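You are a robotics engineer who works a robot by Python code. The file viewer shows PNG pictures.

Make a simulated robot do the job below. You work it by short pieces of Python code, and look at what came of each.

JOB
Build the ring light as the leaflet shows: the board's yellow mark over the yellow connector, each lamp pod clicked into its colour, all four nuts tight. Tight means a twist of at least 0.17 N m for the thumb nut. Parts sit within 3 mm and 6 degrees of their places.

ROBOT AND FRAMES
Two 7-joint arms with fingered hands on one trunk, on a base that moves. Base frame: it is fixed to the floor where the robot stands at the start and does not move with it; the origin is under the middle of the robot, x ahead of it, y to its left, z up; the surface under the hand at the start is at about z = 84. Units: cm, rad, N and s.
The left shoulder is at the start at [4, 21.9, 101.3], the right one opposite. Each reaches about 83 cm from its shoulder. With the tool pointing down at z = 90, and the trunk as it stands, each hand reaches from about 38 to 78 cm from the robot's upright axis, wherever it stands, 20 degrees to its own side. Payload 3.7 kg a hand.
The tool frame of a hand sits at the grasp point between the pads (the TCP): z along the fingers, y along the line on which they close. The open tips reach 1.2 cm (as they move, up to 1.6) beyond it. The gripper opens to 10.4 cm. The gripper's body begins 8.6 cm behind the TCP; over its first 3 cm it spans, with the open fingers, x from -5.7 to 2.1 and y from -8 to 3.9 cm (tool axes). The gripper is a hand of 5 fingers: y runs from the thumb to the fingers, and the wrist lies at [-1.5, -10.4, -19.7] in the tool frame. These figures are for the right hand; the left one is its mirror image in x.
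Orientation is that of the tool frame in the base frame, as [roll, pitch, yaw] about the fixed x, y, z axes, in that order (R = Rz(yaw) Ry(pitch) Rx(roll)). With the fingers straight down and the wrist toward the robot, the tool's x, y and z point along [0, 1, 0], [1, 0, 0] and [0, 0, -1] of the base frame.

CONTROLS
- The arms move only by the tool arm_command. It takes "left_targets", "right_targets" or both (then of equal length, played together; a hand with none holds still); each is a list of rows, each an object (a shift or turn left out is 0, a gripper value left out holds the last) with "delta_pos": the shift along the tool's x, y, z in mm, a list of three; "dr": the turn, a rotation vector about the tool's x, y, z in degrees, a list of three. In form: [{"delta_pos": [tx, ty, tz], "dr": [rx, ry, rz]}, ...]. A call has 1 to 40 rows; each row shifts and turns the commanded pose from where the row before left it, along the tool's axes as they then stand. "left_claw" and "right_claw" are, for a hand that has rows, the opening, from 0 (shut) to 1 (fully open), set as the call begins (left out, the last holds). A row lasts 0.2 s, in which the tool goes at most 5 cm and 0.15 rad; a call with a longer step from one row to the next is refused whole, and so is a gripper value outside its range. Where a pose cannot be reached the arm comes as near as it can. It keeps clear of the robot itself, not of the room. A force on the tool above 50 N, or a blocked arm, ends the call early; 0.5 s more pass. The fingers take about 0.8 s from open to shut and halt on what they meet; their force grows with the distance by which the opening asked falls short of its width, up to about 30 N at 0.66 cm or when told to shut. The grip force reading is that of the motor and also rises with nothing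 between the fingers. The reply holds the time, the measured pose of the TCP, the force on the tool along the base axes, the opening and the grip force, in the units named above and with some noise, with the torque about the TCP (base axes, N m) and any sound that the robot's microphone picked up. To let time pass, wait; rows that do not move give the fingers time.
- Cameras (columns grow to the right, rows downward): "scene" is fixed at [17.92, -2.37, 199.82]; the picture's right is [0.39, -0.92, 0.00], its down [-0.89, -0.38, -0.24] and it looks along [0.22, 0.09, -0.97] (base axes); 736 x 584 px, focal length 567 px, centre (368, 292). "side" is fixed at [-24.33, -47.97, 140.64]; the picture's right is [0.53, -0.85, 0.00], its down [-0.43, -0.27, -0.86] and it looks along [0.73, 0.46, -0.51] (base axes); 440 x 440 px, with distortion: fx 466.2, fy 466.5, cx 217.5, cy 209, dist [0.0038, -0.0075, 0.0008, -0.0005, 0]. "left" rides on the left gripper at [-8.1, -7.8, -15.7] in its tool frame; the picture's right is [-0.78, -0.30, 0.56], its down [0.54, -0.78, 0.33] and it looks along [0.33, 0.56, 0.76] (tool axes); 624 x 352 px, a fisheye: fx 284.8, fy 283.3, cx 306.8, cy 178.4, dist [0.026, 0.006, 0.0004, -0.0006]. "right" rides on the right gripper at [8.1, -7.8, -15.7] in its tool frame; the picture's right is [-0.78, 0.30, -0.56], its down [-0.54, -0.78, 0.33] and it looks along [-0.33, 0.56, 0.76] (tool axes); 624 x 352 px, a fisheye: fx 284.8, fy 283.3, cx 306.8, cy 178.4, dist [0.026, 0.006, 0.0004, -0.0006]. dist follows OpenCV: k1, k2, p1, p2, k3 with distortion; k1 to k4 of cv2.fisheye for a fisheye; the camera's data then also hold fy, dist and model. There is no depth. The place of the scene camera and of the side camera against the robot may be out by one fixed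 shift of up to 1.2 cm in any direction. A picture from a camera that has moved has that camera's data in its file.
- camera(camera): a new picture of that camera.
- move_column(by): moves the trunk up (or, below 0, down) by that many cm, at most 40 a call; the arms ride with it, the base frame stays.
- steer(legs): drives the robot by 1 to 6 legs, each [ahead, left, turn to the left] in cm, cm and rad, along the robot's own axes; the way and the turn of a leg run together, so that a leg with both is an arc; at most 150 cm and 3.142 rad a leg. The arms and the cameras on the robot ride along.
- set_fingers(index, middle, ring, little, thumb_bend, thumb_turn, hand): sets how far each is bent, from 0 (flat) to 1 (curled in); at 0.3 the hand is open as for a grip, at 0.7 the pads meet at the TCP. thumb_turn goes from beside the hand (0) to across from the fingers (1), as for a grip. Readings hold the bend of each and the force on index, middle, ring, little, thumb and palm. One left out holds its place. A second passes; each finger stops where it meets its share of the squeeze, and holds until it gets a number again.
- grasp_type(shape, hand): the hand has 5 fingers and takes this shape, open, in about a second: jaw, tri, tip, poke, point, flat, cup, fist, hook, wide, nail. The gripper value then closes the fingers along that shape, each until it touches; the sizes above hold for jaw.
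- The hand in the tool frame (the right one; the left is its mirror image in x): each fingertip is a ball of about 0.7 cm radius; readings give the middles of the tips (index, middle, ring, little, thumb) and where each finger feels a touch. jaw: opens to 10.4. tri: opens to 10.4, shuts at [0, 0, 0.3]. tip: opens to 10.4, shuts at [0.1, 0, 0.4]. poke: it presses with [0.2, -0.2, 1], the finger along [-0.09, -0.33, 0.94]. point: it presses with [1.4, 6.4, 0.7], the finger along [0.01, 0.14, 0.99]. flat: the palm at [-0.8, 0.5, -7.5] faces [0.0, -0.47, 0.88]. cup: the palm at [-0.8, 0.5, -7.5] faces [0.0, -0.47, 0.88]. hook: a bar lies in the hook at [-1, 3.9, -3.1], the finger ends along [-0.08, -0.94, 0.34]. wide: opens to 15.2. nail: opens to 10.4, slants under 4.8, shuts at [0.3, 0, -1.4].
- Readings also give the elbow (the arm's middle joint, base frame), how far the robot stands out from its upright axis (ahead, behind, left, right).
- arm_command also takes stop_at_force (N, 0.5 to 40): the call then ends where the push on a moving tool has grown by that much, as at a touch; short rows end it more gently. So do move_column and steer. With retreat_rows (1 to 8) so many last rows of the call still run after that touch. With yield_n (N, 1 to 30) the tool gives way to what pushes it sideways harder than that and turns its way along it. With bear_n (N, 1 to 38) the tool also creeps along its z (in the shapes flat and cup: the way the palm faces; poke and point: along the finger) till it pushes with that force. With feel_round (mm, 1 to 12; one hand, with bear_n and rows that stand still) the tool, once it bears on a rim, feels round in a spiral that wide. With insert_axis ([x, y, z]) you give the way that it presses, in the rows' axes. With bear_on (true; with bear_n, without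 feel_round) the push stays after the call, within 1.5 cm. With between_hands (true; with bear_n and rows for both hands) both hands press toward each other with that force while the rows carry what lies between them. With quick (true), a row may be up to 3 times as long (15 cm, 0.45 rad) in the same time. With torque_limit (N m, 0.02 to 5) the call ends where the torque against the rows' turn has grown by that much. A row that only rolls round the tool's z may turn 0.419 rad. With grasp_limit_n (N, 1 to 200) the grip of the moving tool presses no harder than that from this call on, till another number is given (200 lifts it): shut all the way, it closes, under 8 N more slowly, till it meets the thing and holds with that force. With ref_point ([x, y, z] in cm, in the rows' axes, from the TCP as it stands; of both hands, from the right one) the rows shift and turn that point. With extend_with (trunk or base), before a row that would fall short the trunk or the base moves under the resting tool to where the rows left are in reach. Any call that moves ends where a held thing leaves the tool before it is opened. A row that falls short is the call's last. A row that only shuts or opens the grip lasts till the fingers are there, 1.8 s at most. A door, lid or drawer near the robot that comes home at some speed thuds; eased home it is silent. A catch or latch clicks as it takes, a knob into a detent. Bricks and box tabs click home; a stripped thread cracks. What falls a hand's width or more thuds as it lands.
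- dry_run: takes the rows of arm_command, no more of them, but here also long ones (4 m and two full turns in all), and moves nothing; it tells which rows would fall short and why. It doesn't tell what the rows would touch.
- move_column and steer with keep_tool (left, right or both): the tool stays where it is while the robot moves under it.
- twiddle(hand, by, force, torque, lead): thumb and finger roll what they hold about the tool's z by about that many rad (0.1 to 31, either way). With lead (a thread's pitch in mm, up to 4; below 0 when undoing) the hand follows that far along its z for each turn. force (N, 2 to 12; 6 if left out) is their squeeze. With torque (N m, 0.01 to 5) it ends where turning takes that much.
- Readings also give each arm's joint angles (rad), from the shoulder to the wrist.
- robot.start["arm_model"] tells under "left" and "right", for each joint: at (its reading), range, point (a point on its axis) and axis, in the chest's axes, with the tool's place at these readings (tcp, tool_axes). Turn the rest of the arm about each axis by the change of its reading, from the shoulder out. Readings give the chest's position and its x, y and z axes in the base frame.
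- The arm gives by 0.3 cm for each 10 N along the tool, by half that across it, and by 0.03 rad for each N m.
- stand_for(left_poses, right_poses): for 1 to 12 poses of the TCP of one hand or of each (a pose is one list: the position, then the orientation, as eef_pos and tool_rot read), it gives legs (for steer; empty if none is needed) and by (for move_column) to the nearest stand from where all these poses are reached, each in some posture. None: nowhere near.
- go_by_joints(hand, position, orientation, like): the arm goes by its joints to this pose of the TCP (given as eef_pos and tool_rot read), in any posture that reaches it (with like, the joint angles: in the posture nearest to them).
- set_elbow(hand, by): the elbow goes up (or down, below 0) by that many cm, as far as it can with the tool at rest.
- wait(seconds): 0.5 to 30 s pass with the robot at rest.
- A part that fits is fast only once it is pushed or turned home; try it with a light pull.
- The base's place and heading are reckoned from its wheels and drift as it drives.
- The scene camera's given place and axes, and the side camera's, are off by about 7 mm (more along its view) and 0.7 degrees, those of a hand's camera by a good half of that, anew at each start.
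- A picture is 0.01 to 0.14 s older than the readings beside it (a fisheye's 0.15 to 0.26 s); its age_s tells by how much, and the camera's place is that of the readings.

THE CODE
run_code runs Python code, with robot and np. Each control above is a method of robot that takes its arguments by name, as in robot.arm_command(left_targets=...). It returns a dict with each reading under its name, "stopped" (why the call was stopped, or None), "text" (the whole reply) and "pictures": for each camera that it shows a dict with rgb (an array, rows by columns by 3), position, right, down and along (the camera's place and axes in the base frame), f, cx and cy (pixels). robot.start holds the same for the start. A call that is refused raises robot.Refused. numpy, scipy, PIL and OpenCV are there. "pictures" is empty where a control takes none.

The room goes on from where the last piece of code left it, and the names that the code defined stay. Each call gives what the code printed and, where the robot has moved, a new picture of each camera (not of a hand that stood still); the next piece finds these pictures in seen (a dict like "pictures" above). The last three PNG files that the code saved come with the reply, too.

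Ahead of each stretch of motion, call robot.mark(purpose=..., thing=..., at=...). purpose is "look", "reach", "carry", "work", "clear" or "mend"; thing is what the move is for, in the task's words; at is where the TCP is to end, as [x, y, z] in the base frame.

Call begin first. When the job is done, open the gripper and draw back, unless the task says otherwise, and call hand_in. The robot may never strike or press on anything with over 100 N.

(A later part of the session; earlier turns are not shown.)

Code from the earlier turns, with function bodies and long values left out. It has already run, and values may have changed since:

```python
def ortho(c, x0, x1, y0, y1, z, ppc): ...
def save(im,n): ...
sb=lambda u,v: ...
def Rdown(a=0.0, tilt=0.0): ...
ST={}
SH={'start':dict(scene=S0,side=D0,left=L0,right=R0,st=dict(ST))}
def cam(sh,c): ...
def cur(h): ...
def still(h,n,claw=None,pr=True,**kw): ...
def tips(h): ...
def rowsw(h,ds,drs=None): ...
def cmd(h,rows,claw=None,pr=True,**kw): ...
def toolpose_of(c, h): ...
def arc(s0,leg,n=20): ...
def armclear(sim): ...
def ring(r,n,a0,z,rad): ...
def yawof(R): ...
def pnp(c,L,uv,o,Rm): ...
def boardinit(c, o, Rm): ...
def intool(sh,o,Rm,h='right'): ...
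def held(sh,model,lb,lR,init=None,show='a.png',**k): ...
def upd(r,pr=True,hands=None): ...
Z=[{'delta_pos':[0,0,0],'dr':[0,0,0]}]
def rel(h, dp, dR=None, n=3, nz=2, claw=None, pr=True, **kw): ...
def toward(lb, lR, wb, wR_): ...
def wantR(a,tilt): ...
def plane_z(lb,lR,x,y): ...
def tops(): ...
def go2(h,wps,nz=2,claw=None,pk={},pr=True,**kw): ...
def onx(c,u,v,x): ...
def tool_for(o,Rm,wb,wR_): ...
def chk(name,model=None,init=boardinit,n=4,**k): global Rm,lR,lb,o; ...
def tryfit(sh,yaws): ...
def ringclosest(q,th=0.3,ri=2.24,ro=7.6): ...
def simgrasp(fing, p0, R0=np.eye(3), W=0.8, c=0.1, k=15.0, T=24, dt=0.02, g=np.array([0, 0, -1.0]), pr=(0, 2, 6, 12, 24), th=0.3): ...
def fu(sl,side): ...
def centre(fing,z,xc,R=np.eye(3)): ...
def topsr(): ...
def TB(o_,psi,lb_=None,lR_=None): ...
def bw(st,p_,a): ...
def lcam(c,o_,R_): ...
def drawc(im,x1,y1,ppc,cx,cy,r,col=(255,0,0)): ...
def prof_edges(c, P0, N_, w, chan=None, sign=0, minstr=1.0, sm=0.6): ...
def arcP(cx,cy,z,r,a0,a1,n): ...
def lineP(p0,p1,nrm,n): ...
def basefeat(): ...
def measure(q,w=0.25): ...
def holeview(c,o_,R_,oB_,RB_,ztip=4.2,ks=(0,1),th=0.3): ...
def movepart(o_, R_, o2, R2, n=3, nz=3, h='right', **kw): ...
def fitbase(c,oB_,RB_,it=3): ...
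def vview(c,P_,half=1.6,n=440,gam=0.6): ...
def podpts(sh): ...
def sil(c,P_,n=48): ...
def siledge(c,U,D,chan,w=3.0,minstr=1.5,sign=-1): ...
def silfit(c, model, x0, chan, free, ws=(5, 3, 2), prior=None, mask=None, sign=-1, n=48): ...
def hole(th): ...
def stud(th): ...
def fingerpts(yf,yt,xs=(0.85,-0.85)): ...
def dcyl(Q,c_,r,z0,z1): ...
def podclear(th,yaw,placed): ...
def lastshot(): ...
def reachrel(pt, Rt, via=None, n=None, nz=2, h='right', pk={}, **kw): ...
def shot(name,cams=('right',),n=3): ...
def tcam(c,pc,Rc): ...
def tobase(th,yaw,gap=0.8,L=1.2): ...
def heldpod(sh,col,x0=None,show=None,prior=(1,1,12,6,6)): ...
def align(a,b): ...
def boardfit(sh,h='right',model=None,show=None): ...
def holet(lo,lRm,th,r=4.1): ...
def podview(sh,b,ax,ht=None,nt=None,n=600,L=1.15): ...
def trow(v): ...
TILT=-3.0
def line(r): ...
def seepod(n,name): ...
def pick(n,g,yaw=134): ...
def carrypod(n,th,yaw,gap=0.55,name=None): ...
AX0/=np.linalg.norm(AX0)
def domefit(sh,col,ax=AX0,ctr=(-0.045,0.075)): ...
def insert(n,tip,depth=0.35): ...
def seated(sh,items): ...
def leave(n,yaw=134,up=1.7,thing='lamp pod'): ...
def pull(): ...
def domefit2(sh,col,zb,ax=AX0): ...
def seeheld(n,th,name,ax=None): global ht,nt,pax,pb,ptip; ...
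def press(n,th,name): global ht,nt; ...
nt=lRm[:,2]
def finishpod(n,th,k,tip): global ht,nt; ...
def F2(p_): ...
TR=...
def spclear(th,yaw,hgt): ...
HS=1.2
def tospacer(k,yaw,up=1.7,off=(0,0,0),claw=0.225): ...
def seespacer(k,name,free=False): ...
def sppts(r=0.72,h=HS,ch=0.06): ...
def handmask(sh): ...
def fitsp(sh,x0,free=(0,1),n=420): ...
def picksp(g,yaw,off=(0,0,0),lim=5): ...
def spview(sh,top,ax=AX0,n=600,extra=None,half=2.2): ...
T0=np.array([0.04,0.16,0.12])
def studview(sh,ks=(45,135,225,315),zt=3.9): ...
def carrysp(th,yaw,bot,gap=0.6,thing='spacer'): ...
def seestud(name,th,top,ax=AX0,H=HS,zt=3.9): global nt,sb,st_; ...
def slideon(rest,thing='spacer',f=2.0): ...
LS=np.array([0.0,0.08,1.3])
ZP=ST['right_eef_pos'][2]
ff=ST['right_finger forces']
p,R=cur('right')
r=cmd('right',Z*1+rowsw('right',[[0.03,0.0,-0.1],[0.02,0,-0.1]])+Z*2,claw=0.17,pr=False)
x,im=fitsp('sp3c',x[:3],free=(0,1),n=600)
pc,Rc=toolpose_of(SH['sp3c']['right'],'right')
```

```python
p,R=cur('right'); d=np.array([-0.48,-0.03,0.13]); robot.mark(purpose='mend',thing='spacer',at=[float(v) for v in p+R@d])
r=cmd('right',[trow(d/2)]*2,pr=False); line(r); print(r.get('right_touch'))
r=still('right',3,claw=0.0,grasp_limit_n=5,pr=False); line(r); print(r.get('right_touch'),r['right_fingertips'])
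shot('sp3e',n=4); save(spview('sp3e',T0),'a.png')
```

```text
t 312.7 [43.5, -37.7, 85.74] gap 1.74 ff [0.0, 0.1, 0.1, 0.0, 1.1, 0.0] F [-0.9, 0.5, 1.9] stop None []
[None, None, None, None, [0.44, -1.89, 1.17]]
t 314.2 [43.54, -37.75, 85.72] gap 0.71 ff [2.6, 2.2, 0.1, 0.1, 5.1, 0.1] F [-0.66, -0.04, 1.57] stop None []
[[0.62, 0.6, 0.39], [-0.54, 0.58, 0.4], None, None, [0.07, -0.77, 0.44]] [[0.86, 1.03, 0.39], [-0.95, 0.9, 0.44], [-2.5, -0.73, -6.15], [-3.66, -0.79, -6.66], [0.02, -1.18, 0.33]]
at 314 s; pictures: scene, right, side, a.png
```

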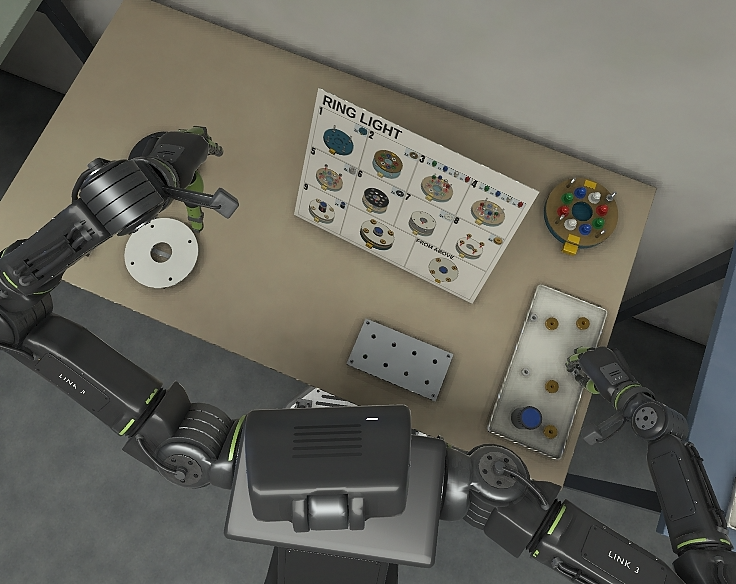

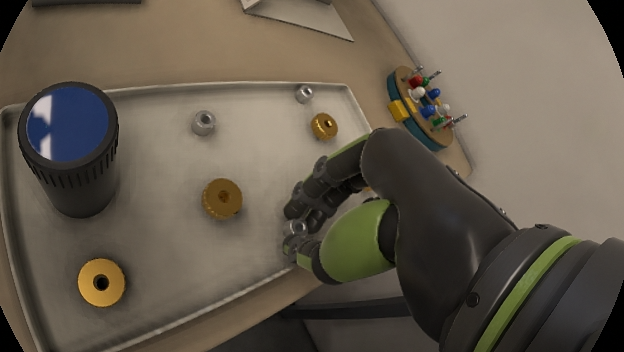

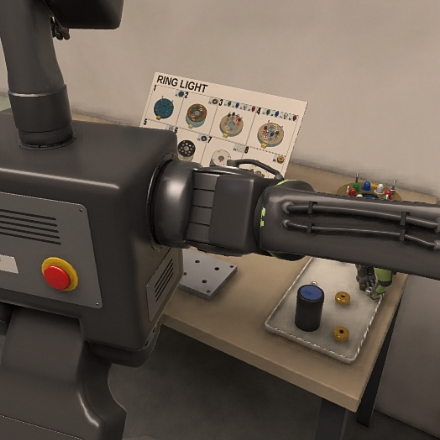

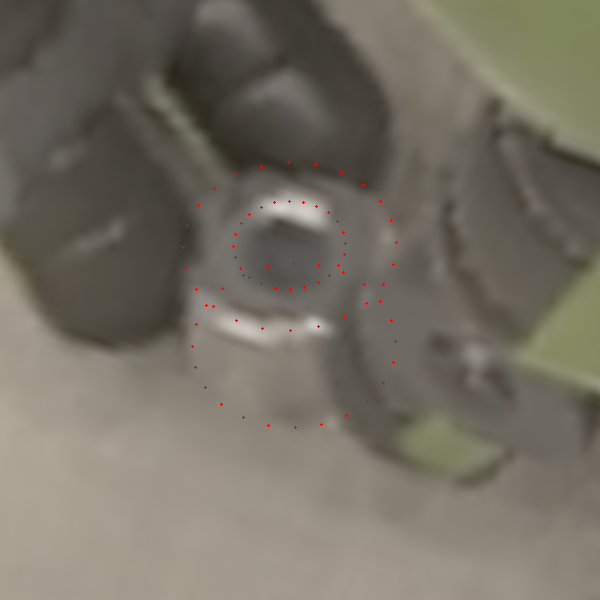

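```python
carrysp(45,47,T0+HS*AX0); seestud('sp3f',45,T0)
```

```text
17 hand (8.1, 14, 10) every row is in reach
t 318.6 [80.37, -24.0, 91.76] gap 0.58 ff [2.7, 2.9, 0.0, 0.0, 4.3, 0.0] F [-0.15, 0.16, -0.24] stop None []
[[0.48, 0.61, 0.37], [-0.48, 0.55, 0.41], None, None, [-0.08, -0.58, 0.23]]
board [ 76.094 -28.178  86.284] yaw 1.93 [ 0.007 -0.006  1.   ] 0.01 229 / 259
stud tip [0.183 0.012 1.619] [-0.011  0.051 -0.999] miss [ 0.116 -0.067 -0.005] height 0.31
at 319 s; pictures: scene, right, side, a.png
```

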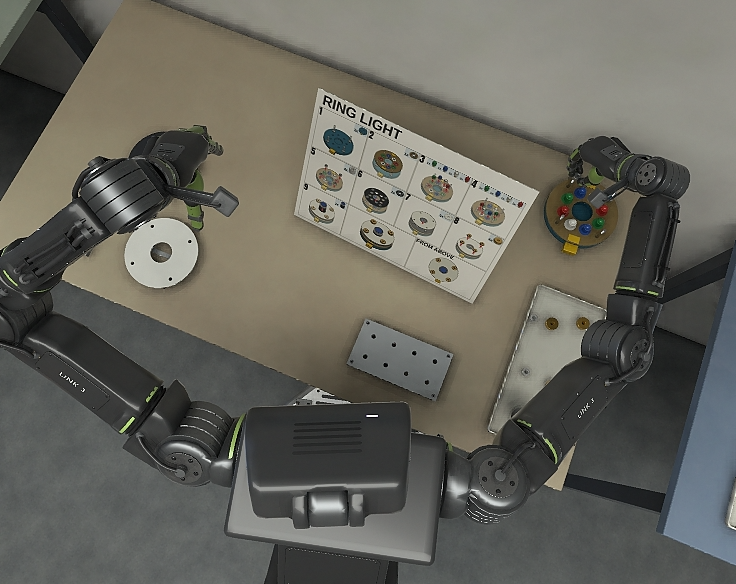

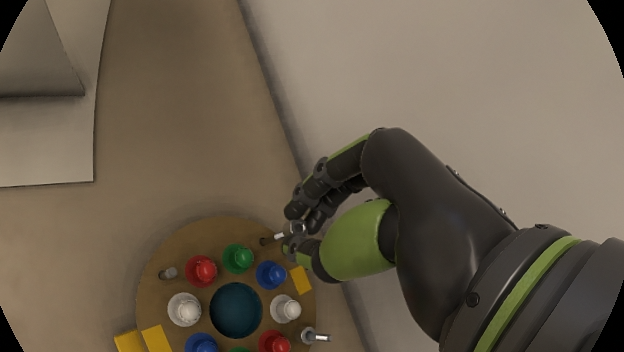

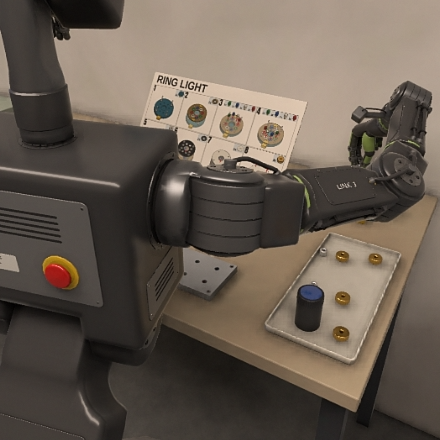

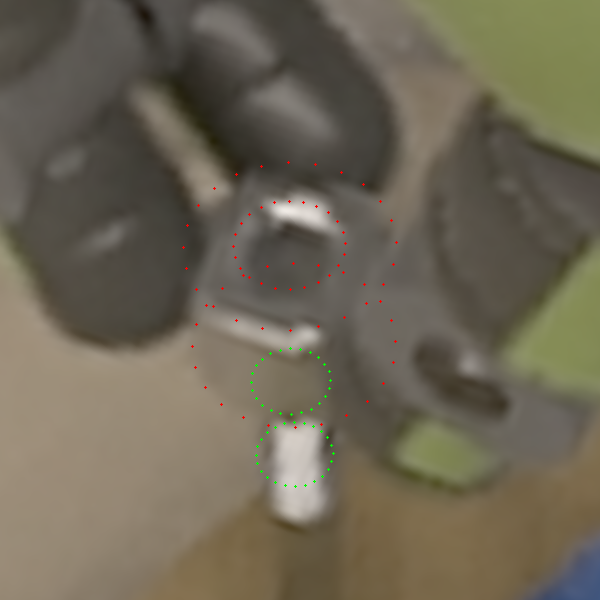

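```python
sb=sb+[0.01,-0.05,0]
on=slideon(1.35)
if on>1.5:
    tospacer('sp4',80); shot('sp4a',n=5); x,im=fitsp('sp4a',TR['sp4'],free=(0,1,3),n=500); save(im,'a.png')
```

```text
t 320.5 [80.18, -23.82, 91.24] gap 0.58 ff [2.9, 3.0, 0.0, 0.0, 4.4, 0.0] F [0.4, -0.4, 0.8] stop stopped in row 7 (right hand): the force on the tool changed by as much as was asked; the commanded pose now lies on the row's line, as far along as the tool got []
on the stud by 0.22
at 320 s; pictures: scene, right, side
```

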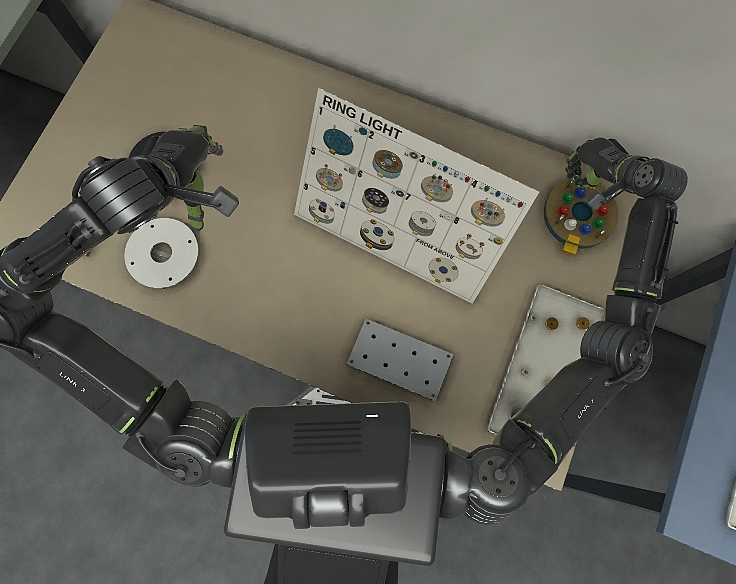

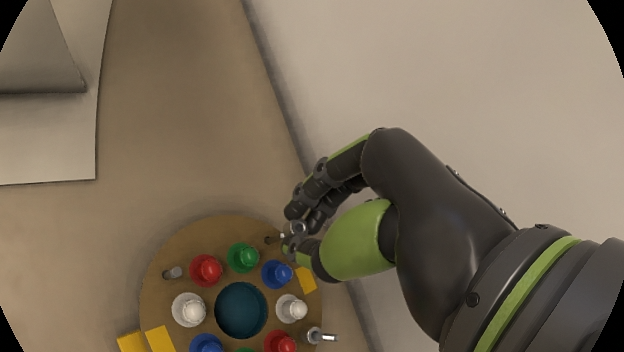

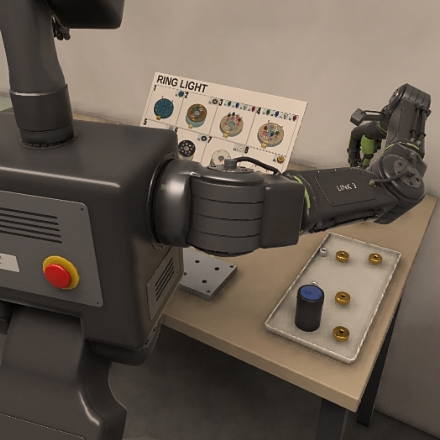

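```python
seestud('sp3g',45,T0); print(ST['right_touch'])
```

```text
board [ 76.185 -28.262  86.231] yaw 1.95 [ 0.002 -0.003  1.   ] 0.011 226 / 258
stud tip [0.014 0.127 1.053] [-0.006  0.048 -0.999] miss [-0.048  0.02   0.001] height -0.27
[[0.58, 0.56, 0.39], [-0.54, 0.49, 0.49], None, None, [-0.06, -0.62, 0.3]]
at 320 s; pictures: a.png
```

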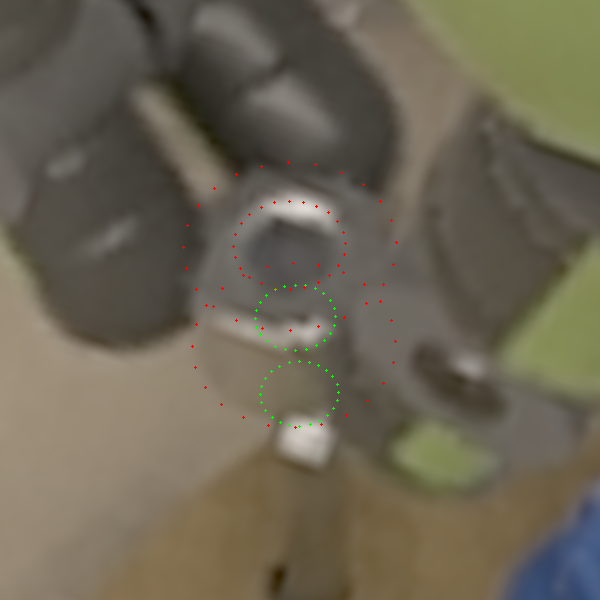

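```python
p,R=cur('right'); robot.mark(purpose='carry',thing='spacer',at=[float(v) for v in p-[0,0,2.3]])
rows=[trow([-0.06,0.01,-0.03]),trow([-0.04,0,0.1])]+[trow(-nt*0.2)]*2+[trow(-nt*0.45)]*4
r=cmd('right',rows,stop_at_force=2.5,pr=False); line(r); on=p[2]-r['right_eef_pos'][2]+0.25; print(on)
if on>1.5:
    tospacer('sp4',80); shot('sp4a',n=5); x,im=fitsp('sp4a',TR['sp4'],free=(0,1,3),n=500); save(im,'a.png')
else: seestud('sp3h',45,T0)
```

```text
t 322.4 [80.33, -23.95, 88.95] gap 0.56 ff [3.2, 2.9, 0.0, 0.1, 4.1, 0.0] F [-0.7, 0.7, 0.4] stop None []
2.539999999999992
17 hand (8.3, 3, 10) every row is in reach
t 328.0 [39.9, -28.31, 87.2] gap 2.24 ff [0.0, 0.0, 0.1, 0.0, 0.1, 0.0] F [-0.19, 0.1, -0.04] stop None []
[ 39.835 -28.324  85.5     0.77    1.2  ] off [ 0.106 -0.073] 0.2 31 40 view 34
at 328 s; pictures: scene, right, side, a.png
```

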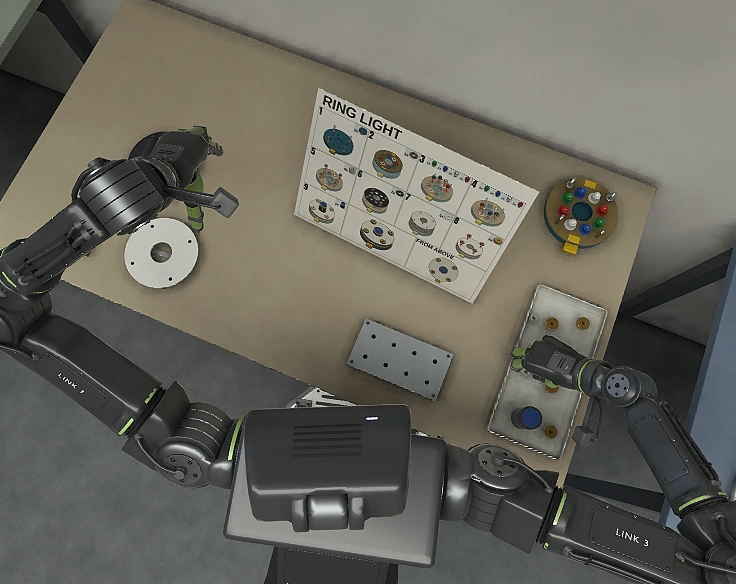

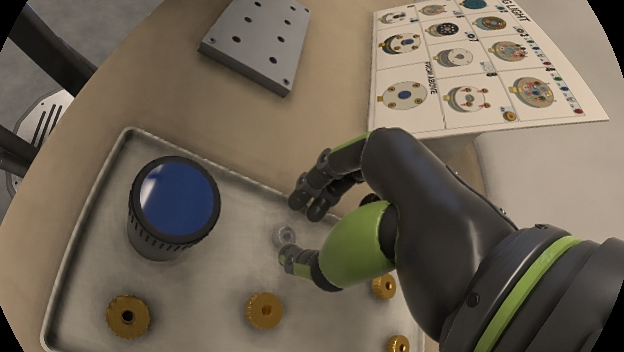

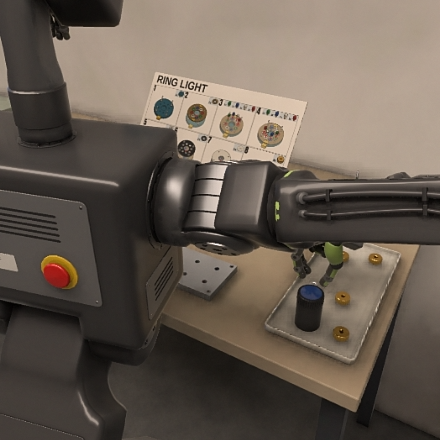

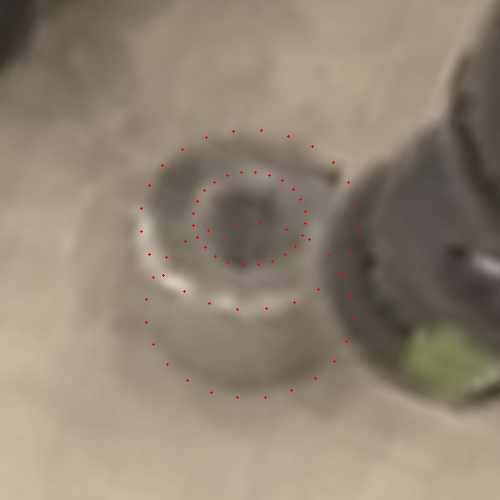

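```python
def picksp(g,yaw,off=(0,0,0),lim=5,thing='spacer',H=HS,LS_=None):
    Rt=Rdown(yaw,TILT); pt=g-[0,0,H]-Rt@(LS if LS_ is None else LS_)+off; pc,Rc=toolpose_of(SH[lastshot()]['right'],'right'); p0,R0=cur('right'); want=p0+(pt-pc)
    robot.mark(purpose='reach',thing=thing,at=[float(v) for v in pt])
    r=reachrel(pt,Rt,via=[(pt+[0,0,0.8],Rt)],n=4,nz=0,pk=dict(rad=0.5),pr=False,stop_at_force=2.0); line(r); print(r.get('right_touch'))
    e=want-cur('right')[0]; print('off',e); touch=r['right_finger forces'][4]>0.4
    e[2]=0 if touch else min(0,max(85.7-cur('right')[0][2],-0.2))
    if np.linalg.norm(e[:2])<0.15: e[:2]=0
    r=cmd('right',rowsw('right',[e*0.8])+Z*3,claw=0.0,grasp_limit_n=lim,pr=False)
    line(r); print(r.get('right_touch'),r['right_fingertips'])
LS=np.array([0.0,0.08,1.33])
picksp(x[:3],80); ZP=ST['right_eef_pos'][2]; ff=ST['right_finger forces']; shot('sp4b',n=3); i1=spview('sp4b',T0); save(i1,'b.png')
if min(ff[0],ff[1])>0.8 and ZP<85.8:
    carrysp(225,80,T0+HS*AX0); seestud('sp4d',225,T0)
```

```text
t 329.8 [39.86, -28.71, 85.76] gap 2.24 ff [0.0, 0.1, 0.0, 0.0, 0.1, 0.0] F [0.1, -0.2, 0.3] stop stopped in row 4 (right hand): the force on the tool changed by as much as was asked; the commanded pose now lies on the row's line, as far along as the tool got []
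None
off [ 0.043  0.137 -0.201]
t 331.5 [39.86, -28.48, 85.63] gap 0.72 ff [2.9, 2.4, 0.1, 0.0, 4.4, 0.0] F [0.06, -0.18, 0.61] stop None []
[[0.46, 0.76, 0.4], [-0.41, 0.79, 0.4], None, None, [0.05, -0.38, 0.32]] [[0.86, 1.16, 0.36], [-0.8, 1.09, 0.42], [-2.58, -0.57, -6.26], [-3.61, -0.65, -6.86], [0.01, -1.0, 0.3]]
15 hand (14.4, 9, 5) every row is in reach
t 335.6 [71.8, -32.83, 92.28] gap 0.87 ff [2.2, 1.7, 0.0, 0.0, 4.0, 0.1] F [0.12, 0.15, 0.4] stop None []
[[0.42, 0.7, 0.3], [-0.57, 0.73, 0.23], None, None, [-0.12, -0.46, 0.3]]
board [ 76.133 -28.234  86.332] yaw 2.12 [0.006 0.004 1.   ] 0.028 178 / 273
stud tip [-0.071 -0.155  1.984] [-0.005  0.056 -0.998] miss [-0.138 -0.211 -0.011] height 0.68
at 336 s; pictures: scene, right, side, b.png, a.png
```

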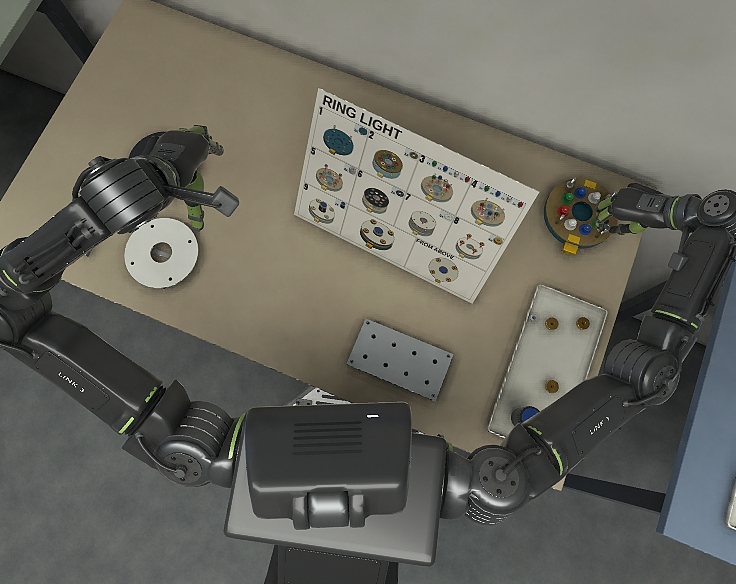

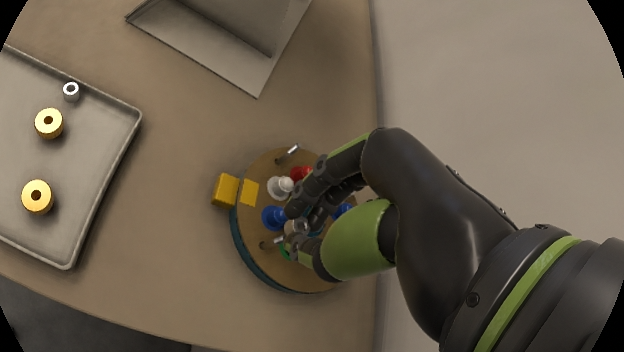

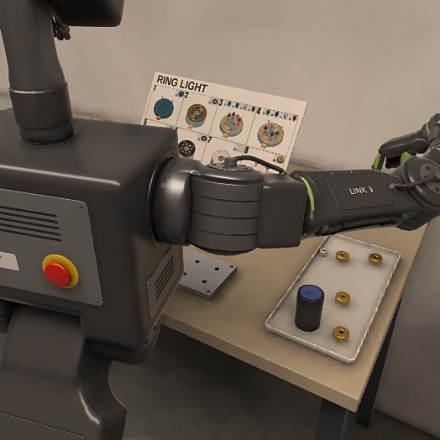

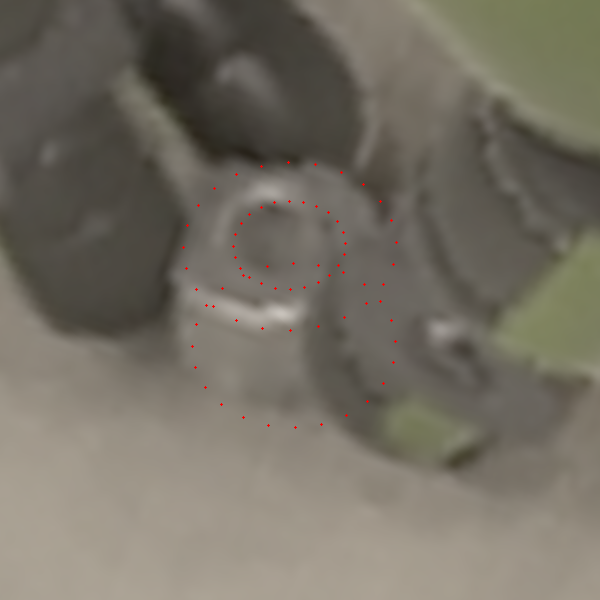

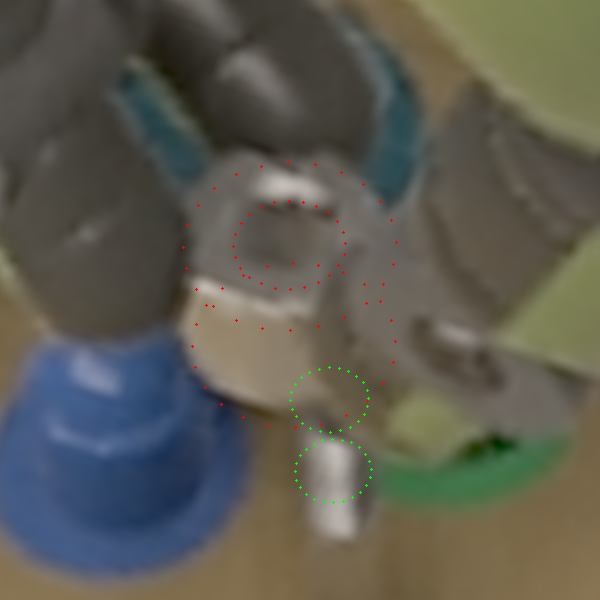

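```python
T3=np.array([-0.01,0.235,0.04]); sb=T3+HS*AX0
on=slideon(1.3,f=2.5)
seestud('sp4e',225,T3); print(ST['right_wrist_force'])
```

```text
t 337.8 [71.96, -33.36, 90.28] gap 0.75 ff [1.7, 3.3, 0.0, 0.0, 3.3, 0.0] F [1.8, 0.0, 0.9] stop stopped in row 9 (right hand): the force on the tool changed by as much as was asked; the commanded pose now lies on the row's line, as far along as the tool got []
on the stud by 1.24
board [ 76.239 -28.205  86.214] yaw 1.52 [-0.009 -0.005  1.   ] 0.034 145 / 262
stud tip [0.093 0.412 0.126] [ 0.008  0.046 -0.999] miss [0.07  0.191 0.009] height -1.12
[1.8, 0.0, 0.9]
at 338 s; pictures: scene, right, side, a.png
```

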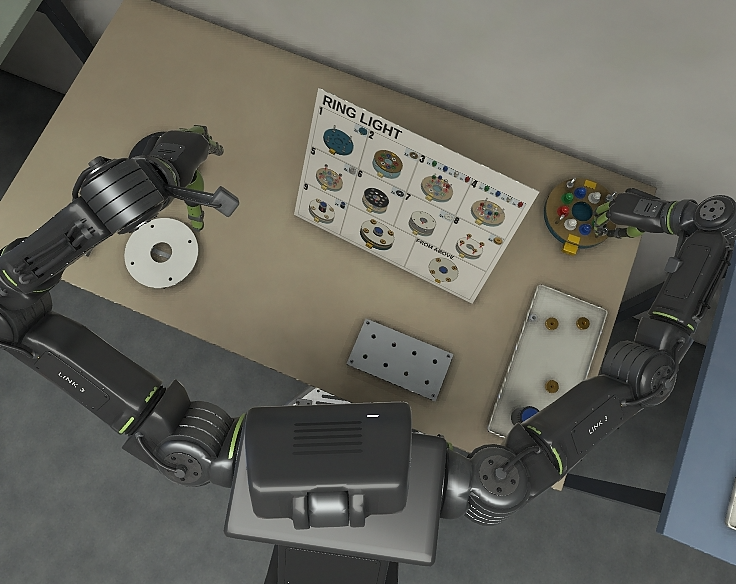

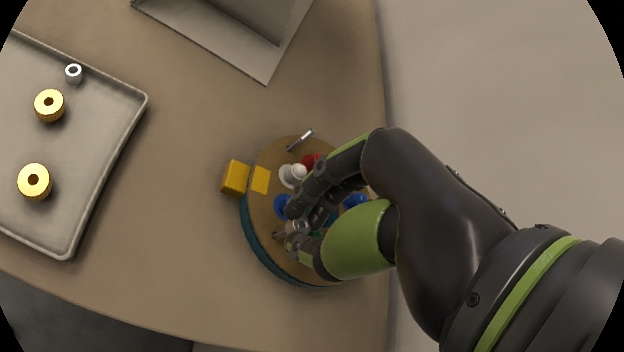

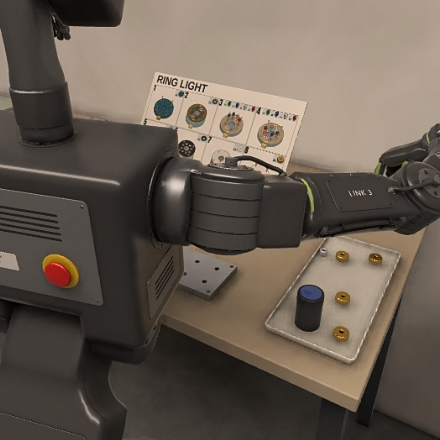

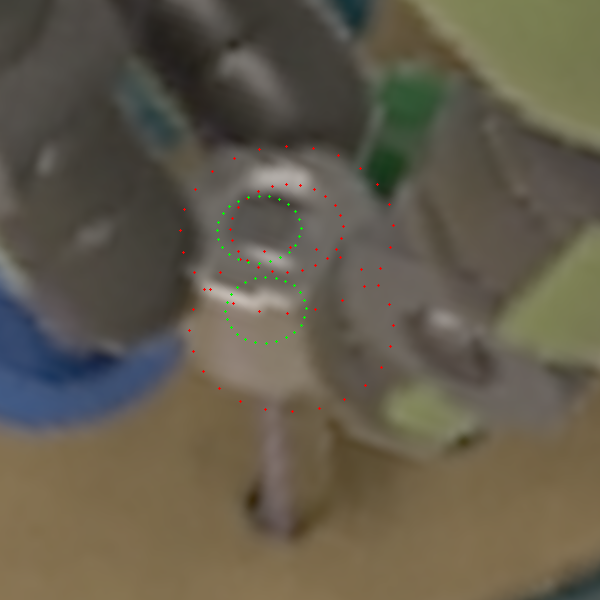

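```python
p,R=cur('right'); robot.mark(purpose='carry',thing='spacer',at=[float(v) for v in p+[0.1,0.1,-1.4]])
r=cmd('right',rowsw('right',[[0.08,0.07,-0.1],[0.04,0.05,-0.35],[0,0,-0.45],[0,0,-0.45]]),stop_at_force=2.5,pr=False); line(r); print(p[2]-r['right_eef_pos'][2]+1.15)
# the last spacer stands by the tray's wall: measure the wall
c=cam('sp3a','right'); im=np.ascontiguousarray(ortho(c,46.5,55.5,-31.5,-22.5,85.2,70)); 
c2=cam('sp4e','right'); im2=np.ascontiguousarray(ortho(c2,46.5,55.5,-31.5,-22.5,85.2,70)); print(c['position'],c2['position'])
c3=cam('bb1','right'); im3=np.ascontiguousarray(ortho(c3,46.5,55.5,-31.5,-22.5,85.2,70)); print(c3['position'])
save(np.hstack([im,im2]),'a.png'); save(im3,'b.png')
```

```text
t 339.1 [72.06, -33.09, 88.91] gap 0.69 ff [2.1, 3.3, 0.0, 0.0, 2.9, 0.1] F [0.8, -0.7, 1.2] stop None []
2.5200000000000045
[ 31.366 -36.886 103.04 ] [ 62.386 -40.419 105.991]
[ 61.194 -23.136 110.898]
at 339 s; pictures: scene, right, side, a.png, b.png
```

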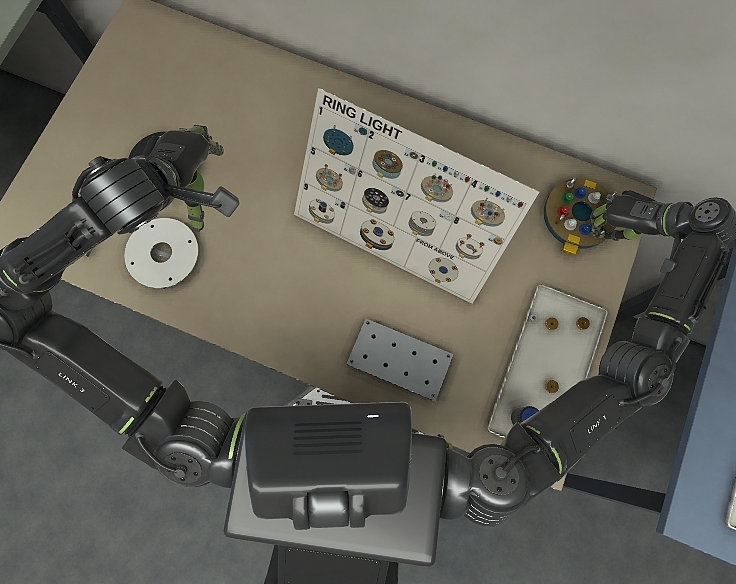

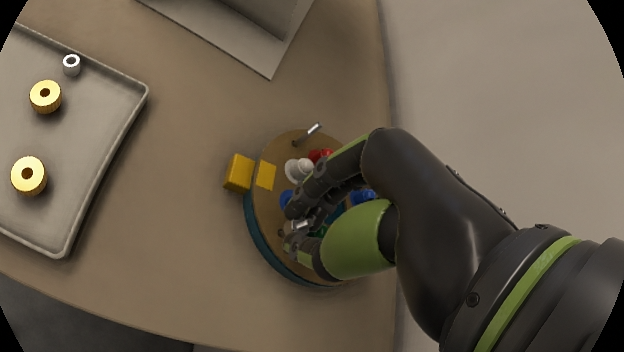

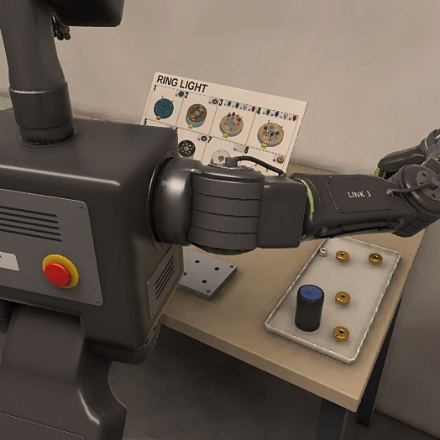

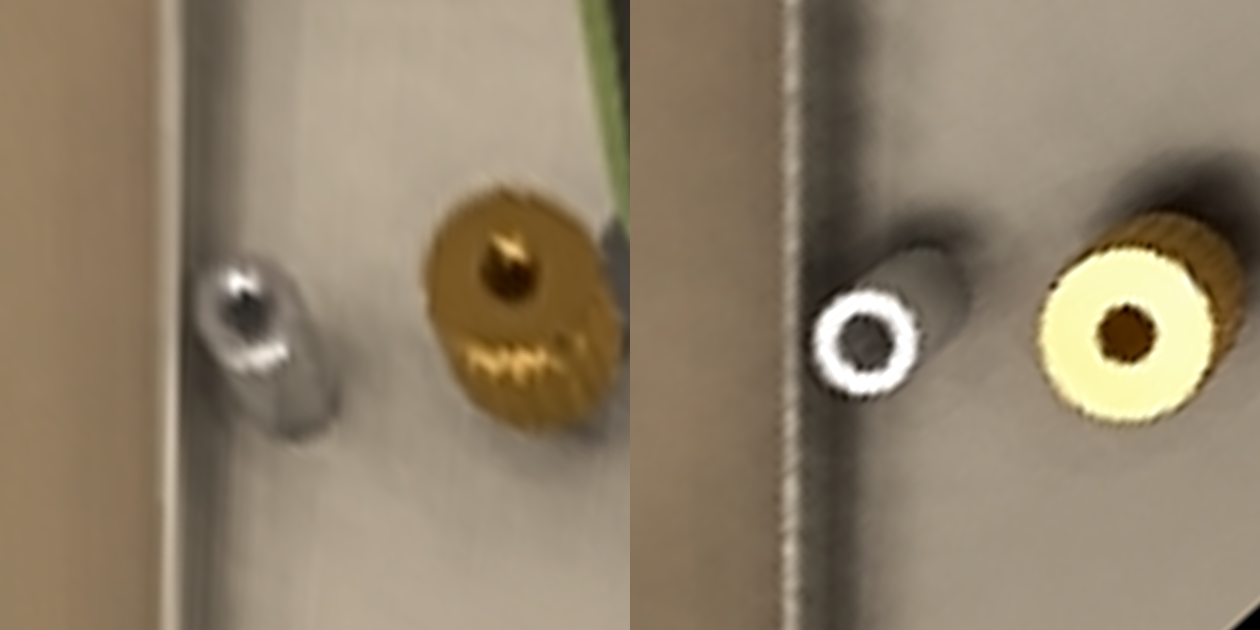

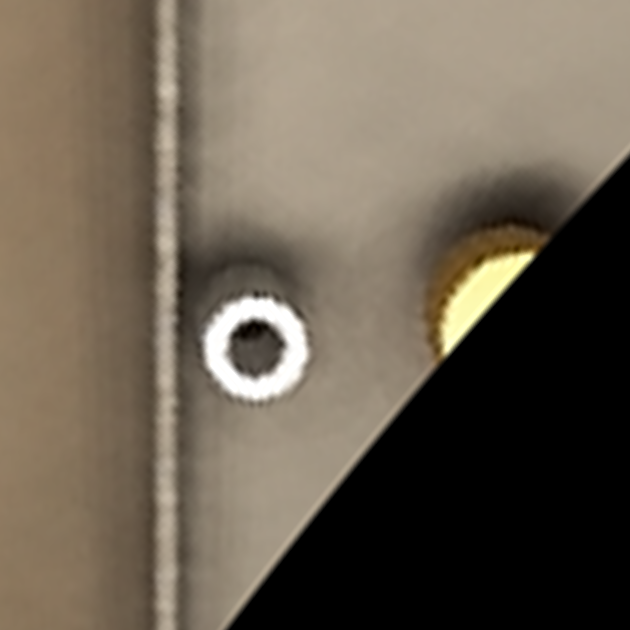

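```python
TR['sp1']=np.array([50.62,-26.16,85.5])
tospacer('sp1',195,up=1.3,off=np.array([0,-0.3,0]),claw=0.19); c=shot('sp1a',n=5); x,im=fitsp('sp1a',TR['sp1'],free=(0,1,3),n=500)
im2=np.ascontiguousarray(ortho(c,46.5,55.5,-31.5,-22.5,85.3,70)); save(im,'a.png'); save(im2,'b.png'); print(tips('right')[[0,1,4]],toolpose_of(SH['sp1a']['right'],'right')[0])
```

```text
21 hand (1.2, 20, 9) every row is in reach
Traceback (most recent call last):
  File "code150", line 2, in <module>
    tospacer('sp1',195,up=1.3,off=np.array([0,-0.3,0]),claw=0.19); c=shot('sp1a',n=5); x,im=fitsp('sp1a',TR['sp1'],free=(0,1,3),n=500)
    ~~~~~~~~^^^^^^^^^^^^^^^^^^^^^^^^^^^^^^^^^^^^^^^^^^^^^^^^^^^^^
  File "code133", line 7, in tospacer
    assert cl[0]>1.8 and t.startswith('every')
           ^^^^^^^^^^^^^^^^^^^^^^^^^^^^^^^^^^^
AssertionError
at 339 s; pictures: scene, side
```

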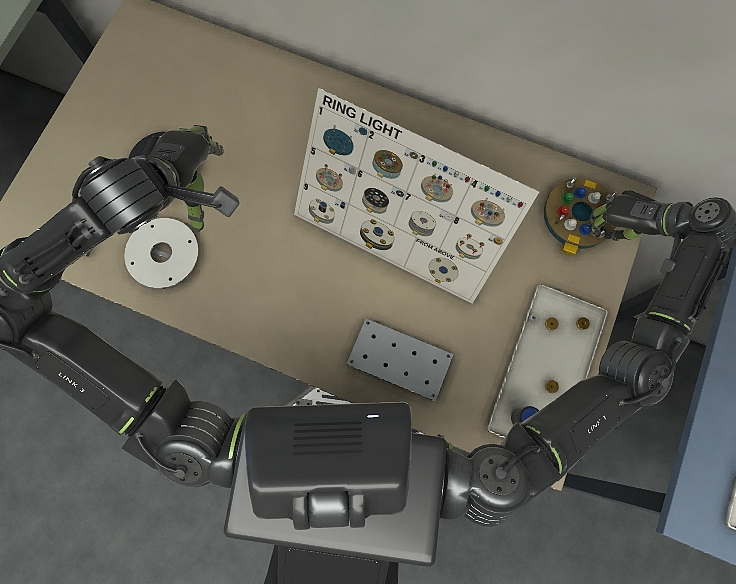

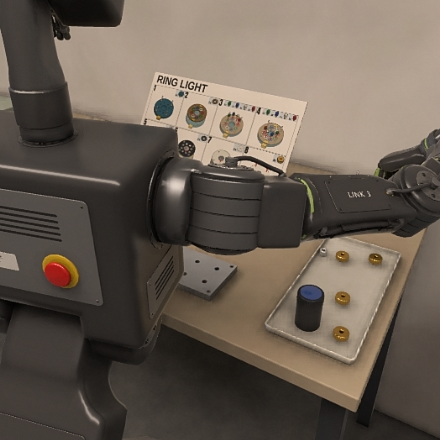

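```python
tospacer('sp1',191,up=1.3,off=np.array([0,-0.35,0]),claw=0.19); c=shot('sp1a',('right','scene'),n=5); x,im=fitsp('sp1a',TR['sp1'],free=(0,1,3),n=500)
im2=np.ascontiguousarray(ortho(c,46.5,55.5,-31.5,-22.5,85.3,70)); save(im,'a.png'); save(im2,'b.png'); print(tips('right')[[0,1,4]],toolpose_of(SH['sp1a']['right'],'right')[0])
```

```text
20 hand (2.0, 19, 9) every row is in reach
t 344.7 [50.66, -26.45, 87.2] gap 1.87 ff [0.0, 0.1, 0.0, 0.0, 0.0, 0.1] F [-0.21, -0.32, -0.05] stop None []
[ 50.704 -26.287  85.5     0.412   1.2  ] off [ 0.084 -0.127] 0.15 24 29 view 34
[[ 49.183 -27.671  86.825]
 [ 48.814 -26.001  86.876]
 [ 52.419 -26.041  86.848]] [ 50.685 -26.374  87.055]
at 345 s; pictures: scene, right, side, a.png, b.png
```

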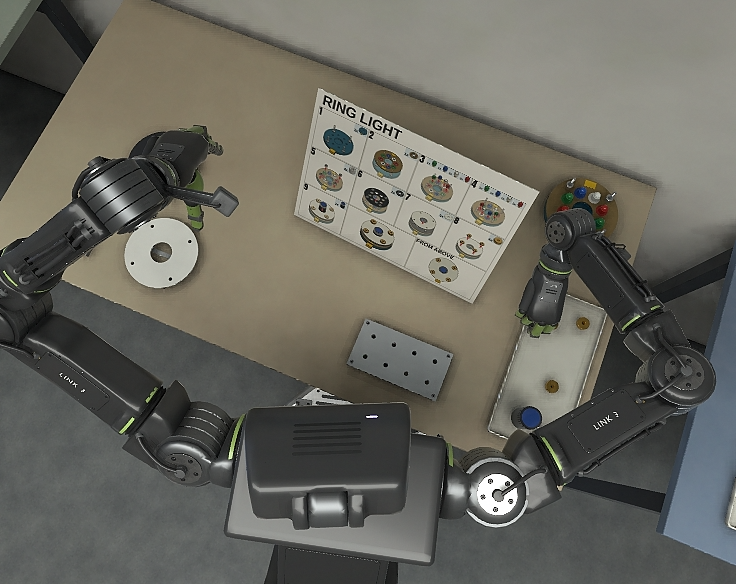

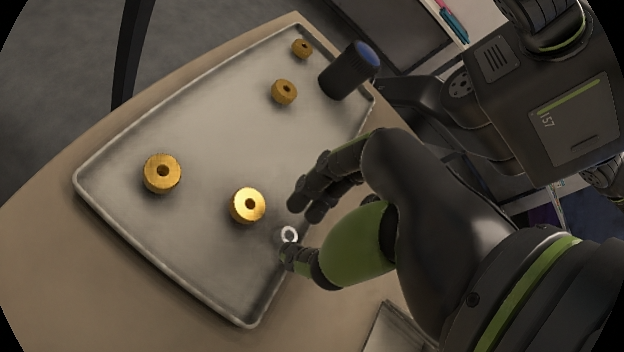

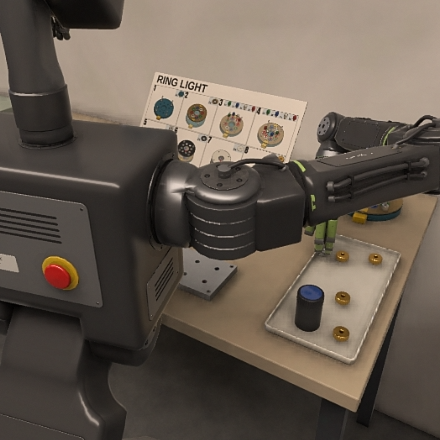

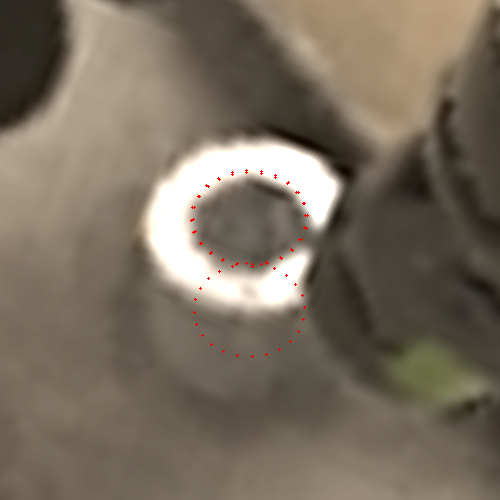

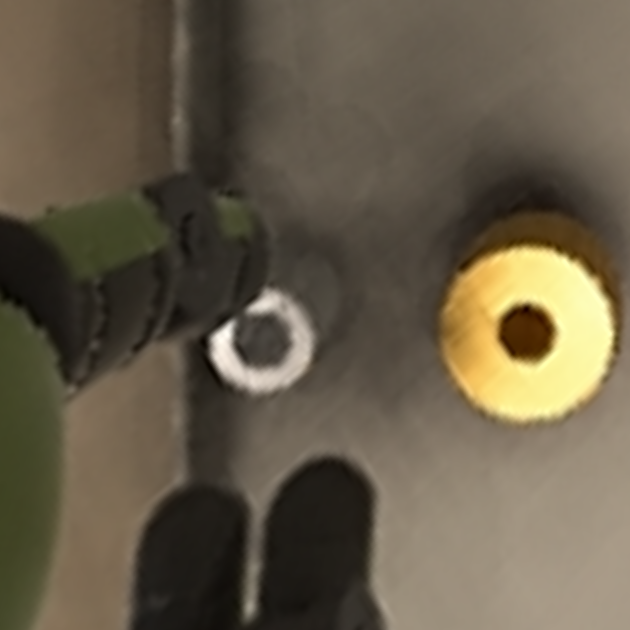

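```python
picksp(np.array([50.70,-26.29,85.5]),191,off=np.array([0,-0.3,0])); ZP=ST['right_eef_pos'][2]; ff=ST['right_finger forces']; shot('sp1b',n=3); i1=spview('sp1b',T0); save(i1,'b.png')
```

```text
t 346.3 [50.79, -26.57, 85.7] gap 1.88 ff [0.0, 0.0, 0.0, 0.0, 0.4, 0.0] F [0.4, 0.1, 1.2] stop stopped in row 4 (right hand): the force on the tool changed by as much as was asked; the commanded pose now lies on the row's line, as far along as the tool got []
[None, None, None, None, [0.44, -2.08, 1.32]]
off [ 0.032 -0.067  0.069]
t 347.8 [50.8, -26.58, 85.69] gap 0.72 ff [2.1, 3.9, 0.0, 0.0, 4.3, 0.0] F [-0.21, -0.02, 0.32] stop None []
[[0.32, 0.51, 0.4], [-0.75, 0.75, 0.38], None, None, [-0.04, -0.64, 0.35]] [[0.81, 0.64, 0.22], [-0.78, 1.2, 0.39], [-2.41, -0.77, -5.94], [-3.57, -0.81, -6.55], [0.07, -1.16, 0.31]]
at 348 s; pictures: scene, right, side, b.png
```

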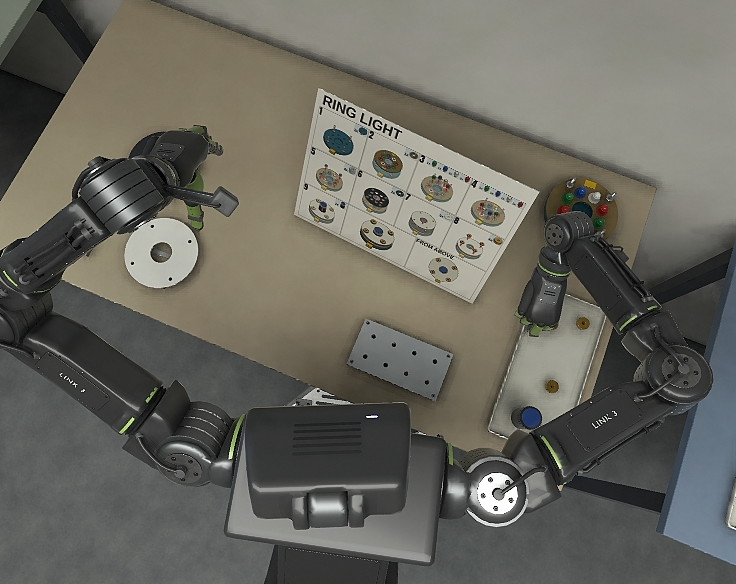

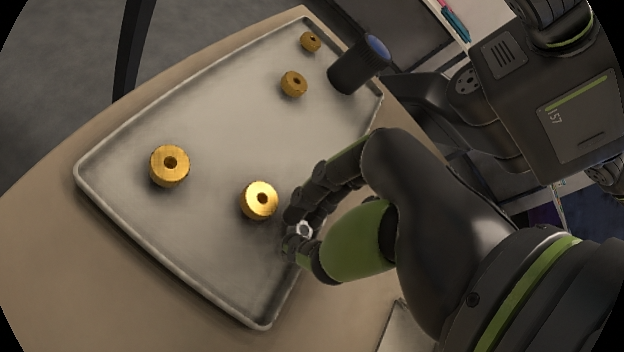

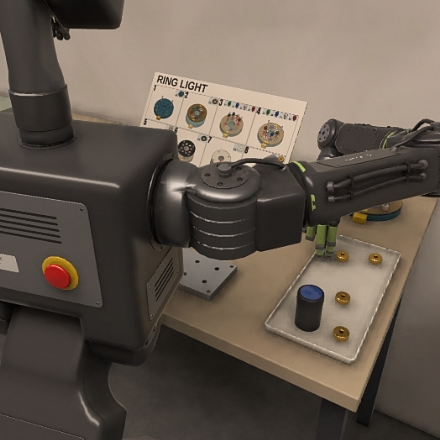

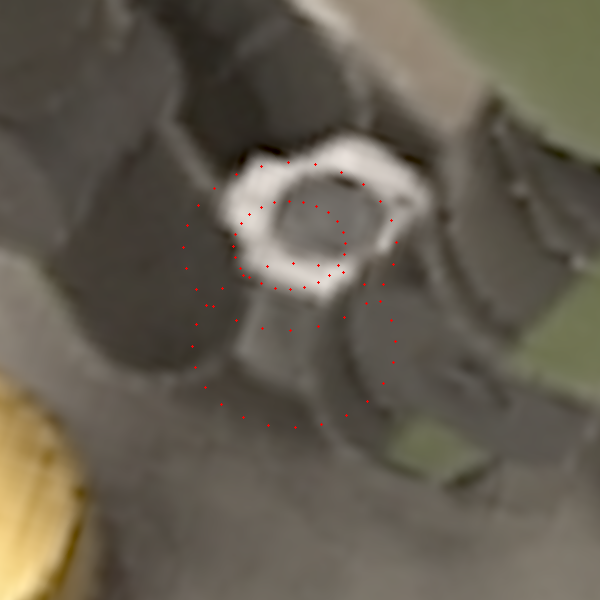

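```python
p,R=cur('right'); robot.mark(purpose='reach',thing='spacer',at=[float(v) for v in p+[0,-0.3,0]])
r=cmd('right',[trow([0.3,0,0]),trow([0.35,0,0])],pr=False); line(r); print(r.get('right_touch'))
r=cmd('right',Z*1+[trow([-0.18,0,0]),trow([-0.17,0,0])],claw=0.16,pr=False); line(r)
shot('sp1c',n=3); save(spview('sp1c',T0),'a.png')
```

```text
t 348.7 [50.98, -27.24, 85.69] gap 0.77 ff [1.4, 3.9, 0.1, 0.0, 4.3, 0.0] F [0.1, 0.7, 0.7] stop None []
[[0.3, 0.42, 0.27], [-0.79, 0.7, 0.34], None, None, [-0.23, -0.57, 0.32]]
t 350.2 [50.91, -26.85, 85.7] gap 1.65 ff [0.0, 0.0, 0.0, 0.0, 0.1, 0.1] F [-0.4, 0.1, -0.2] stop None []
at 350 s; pictures: scene, right, side, a.png
```

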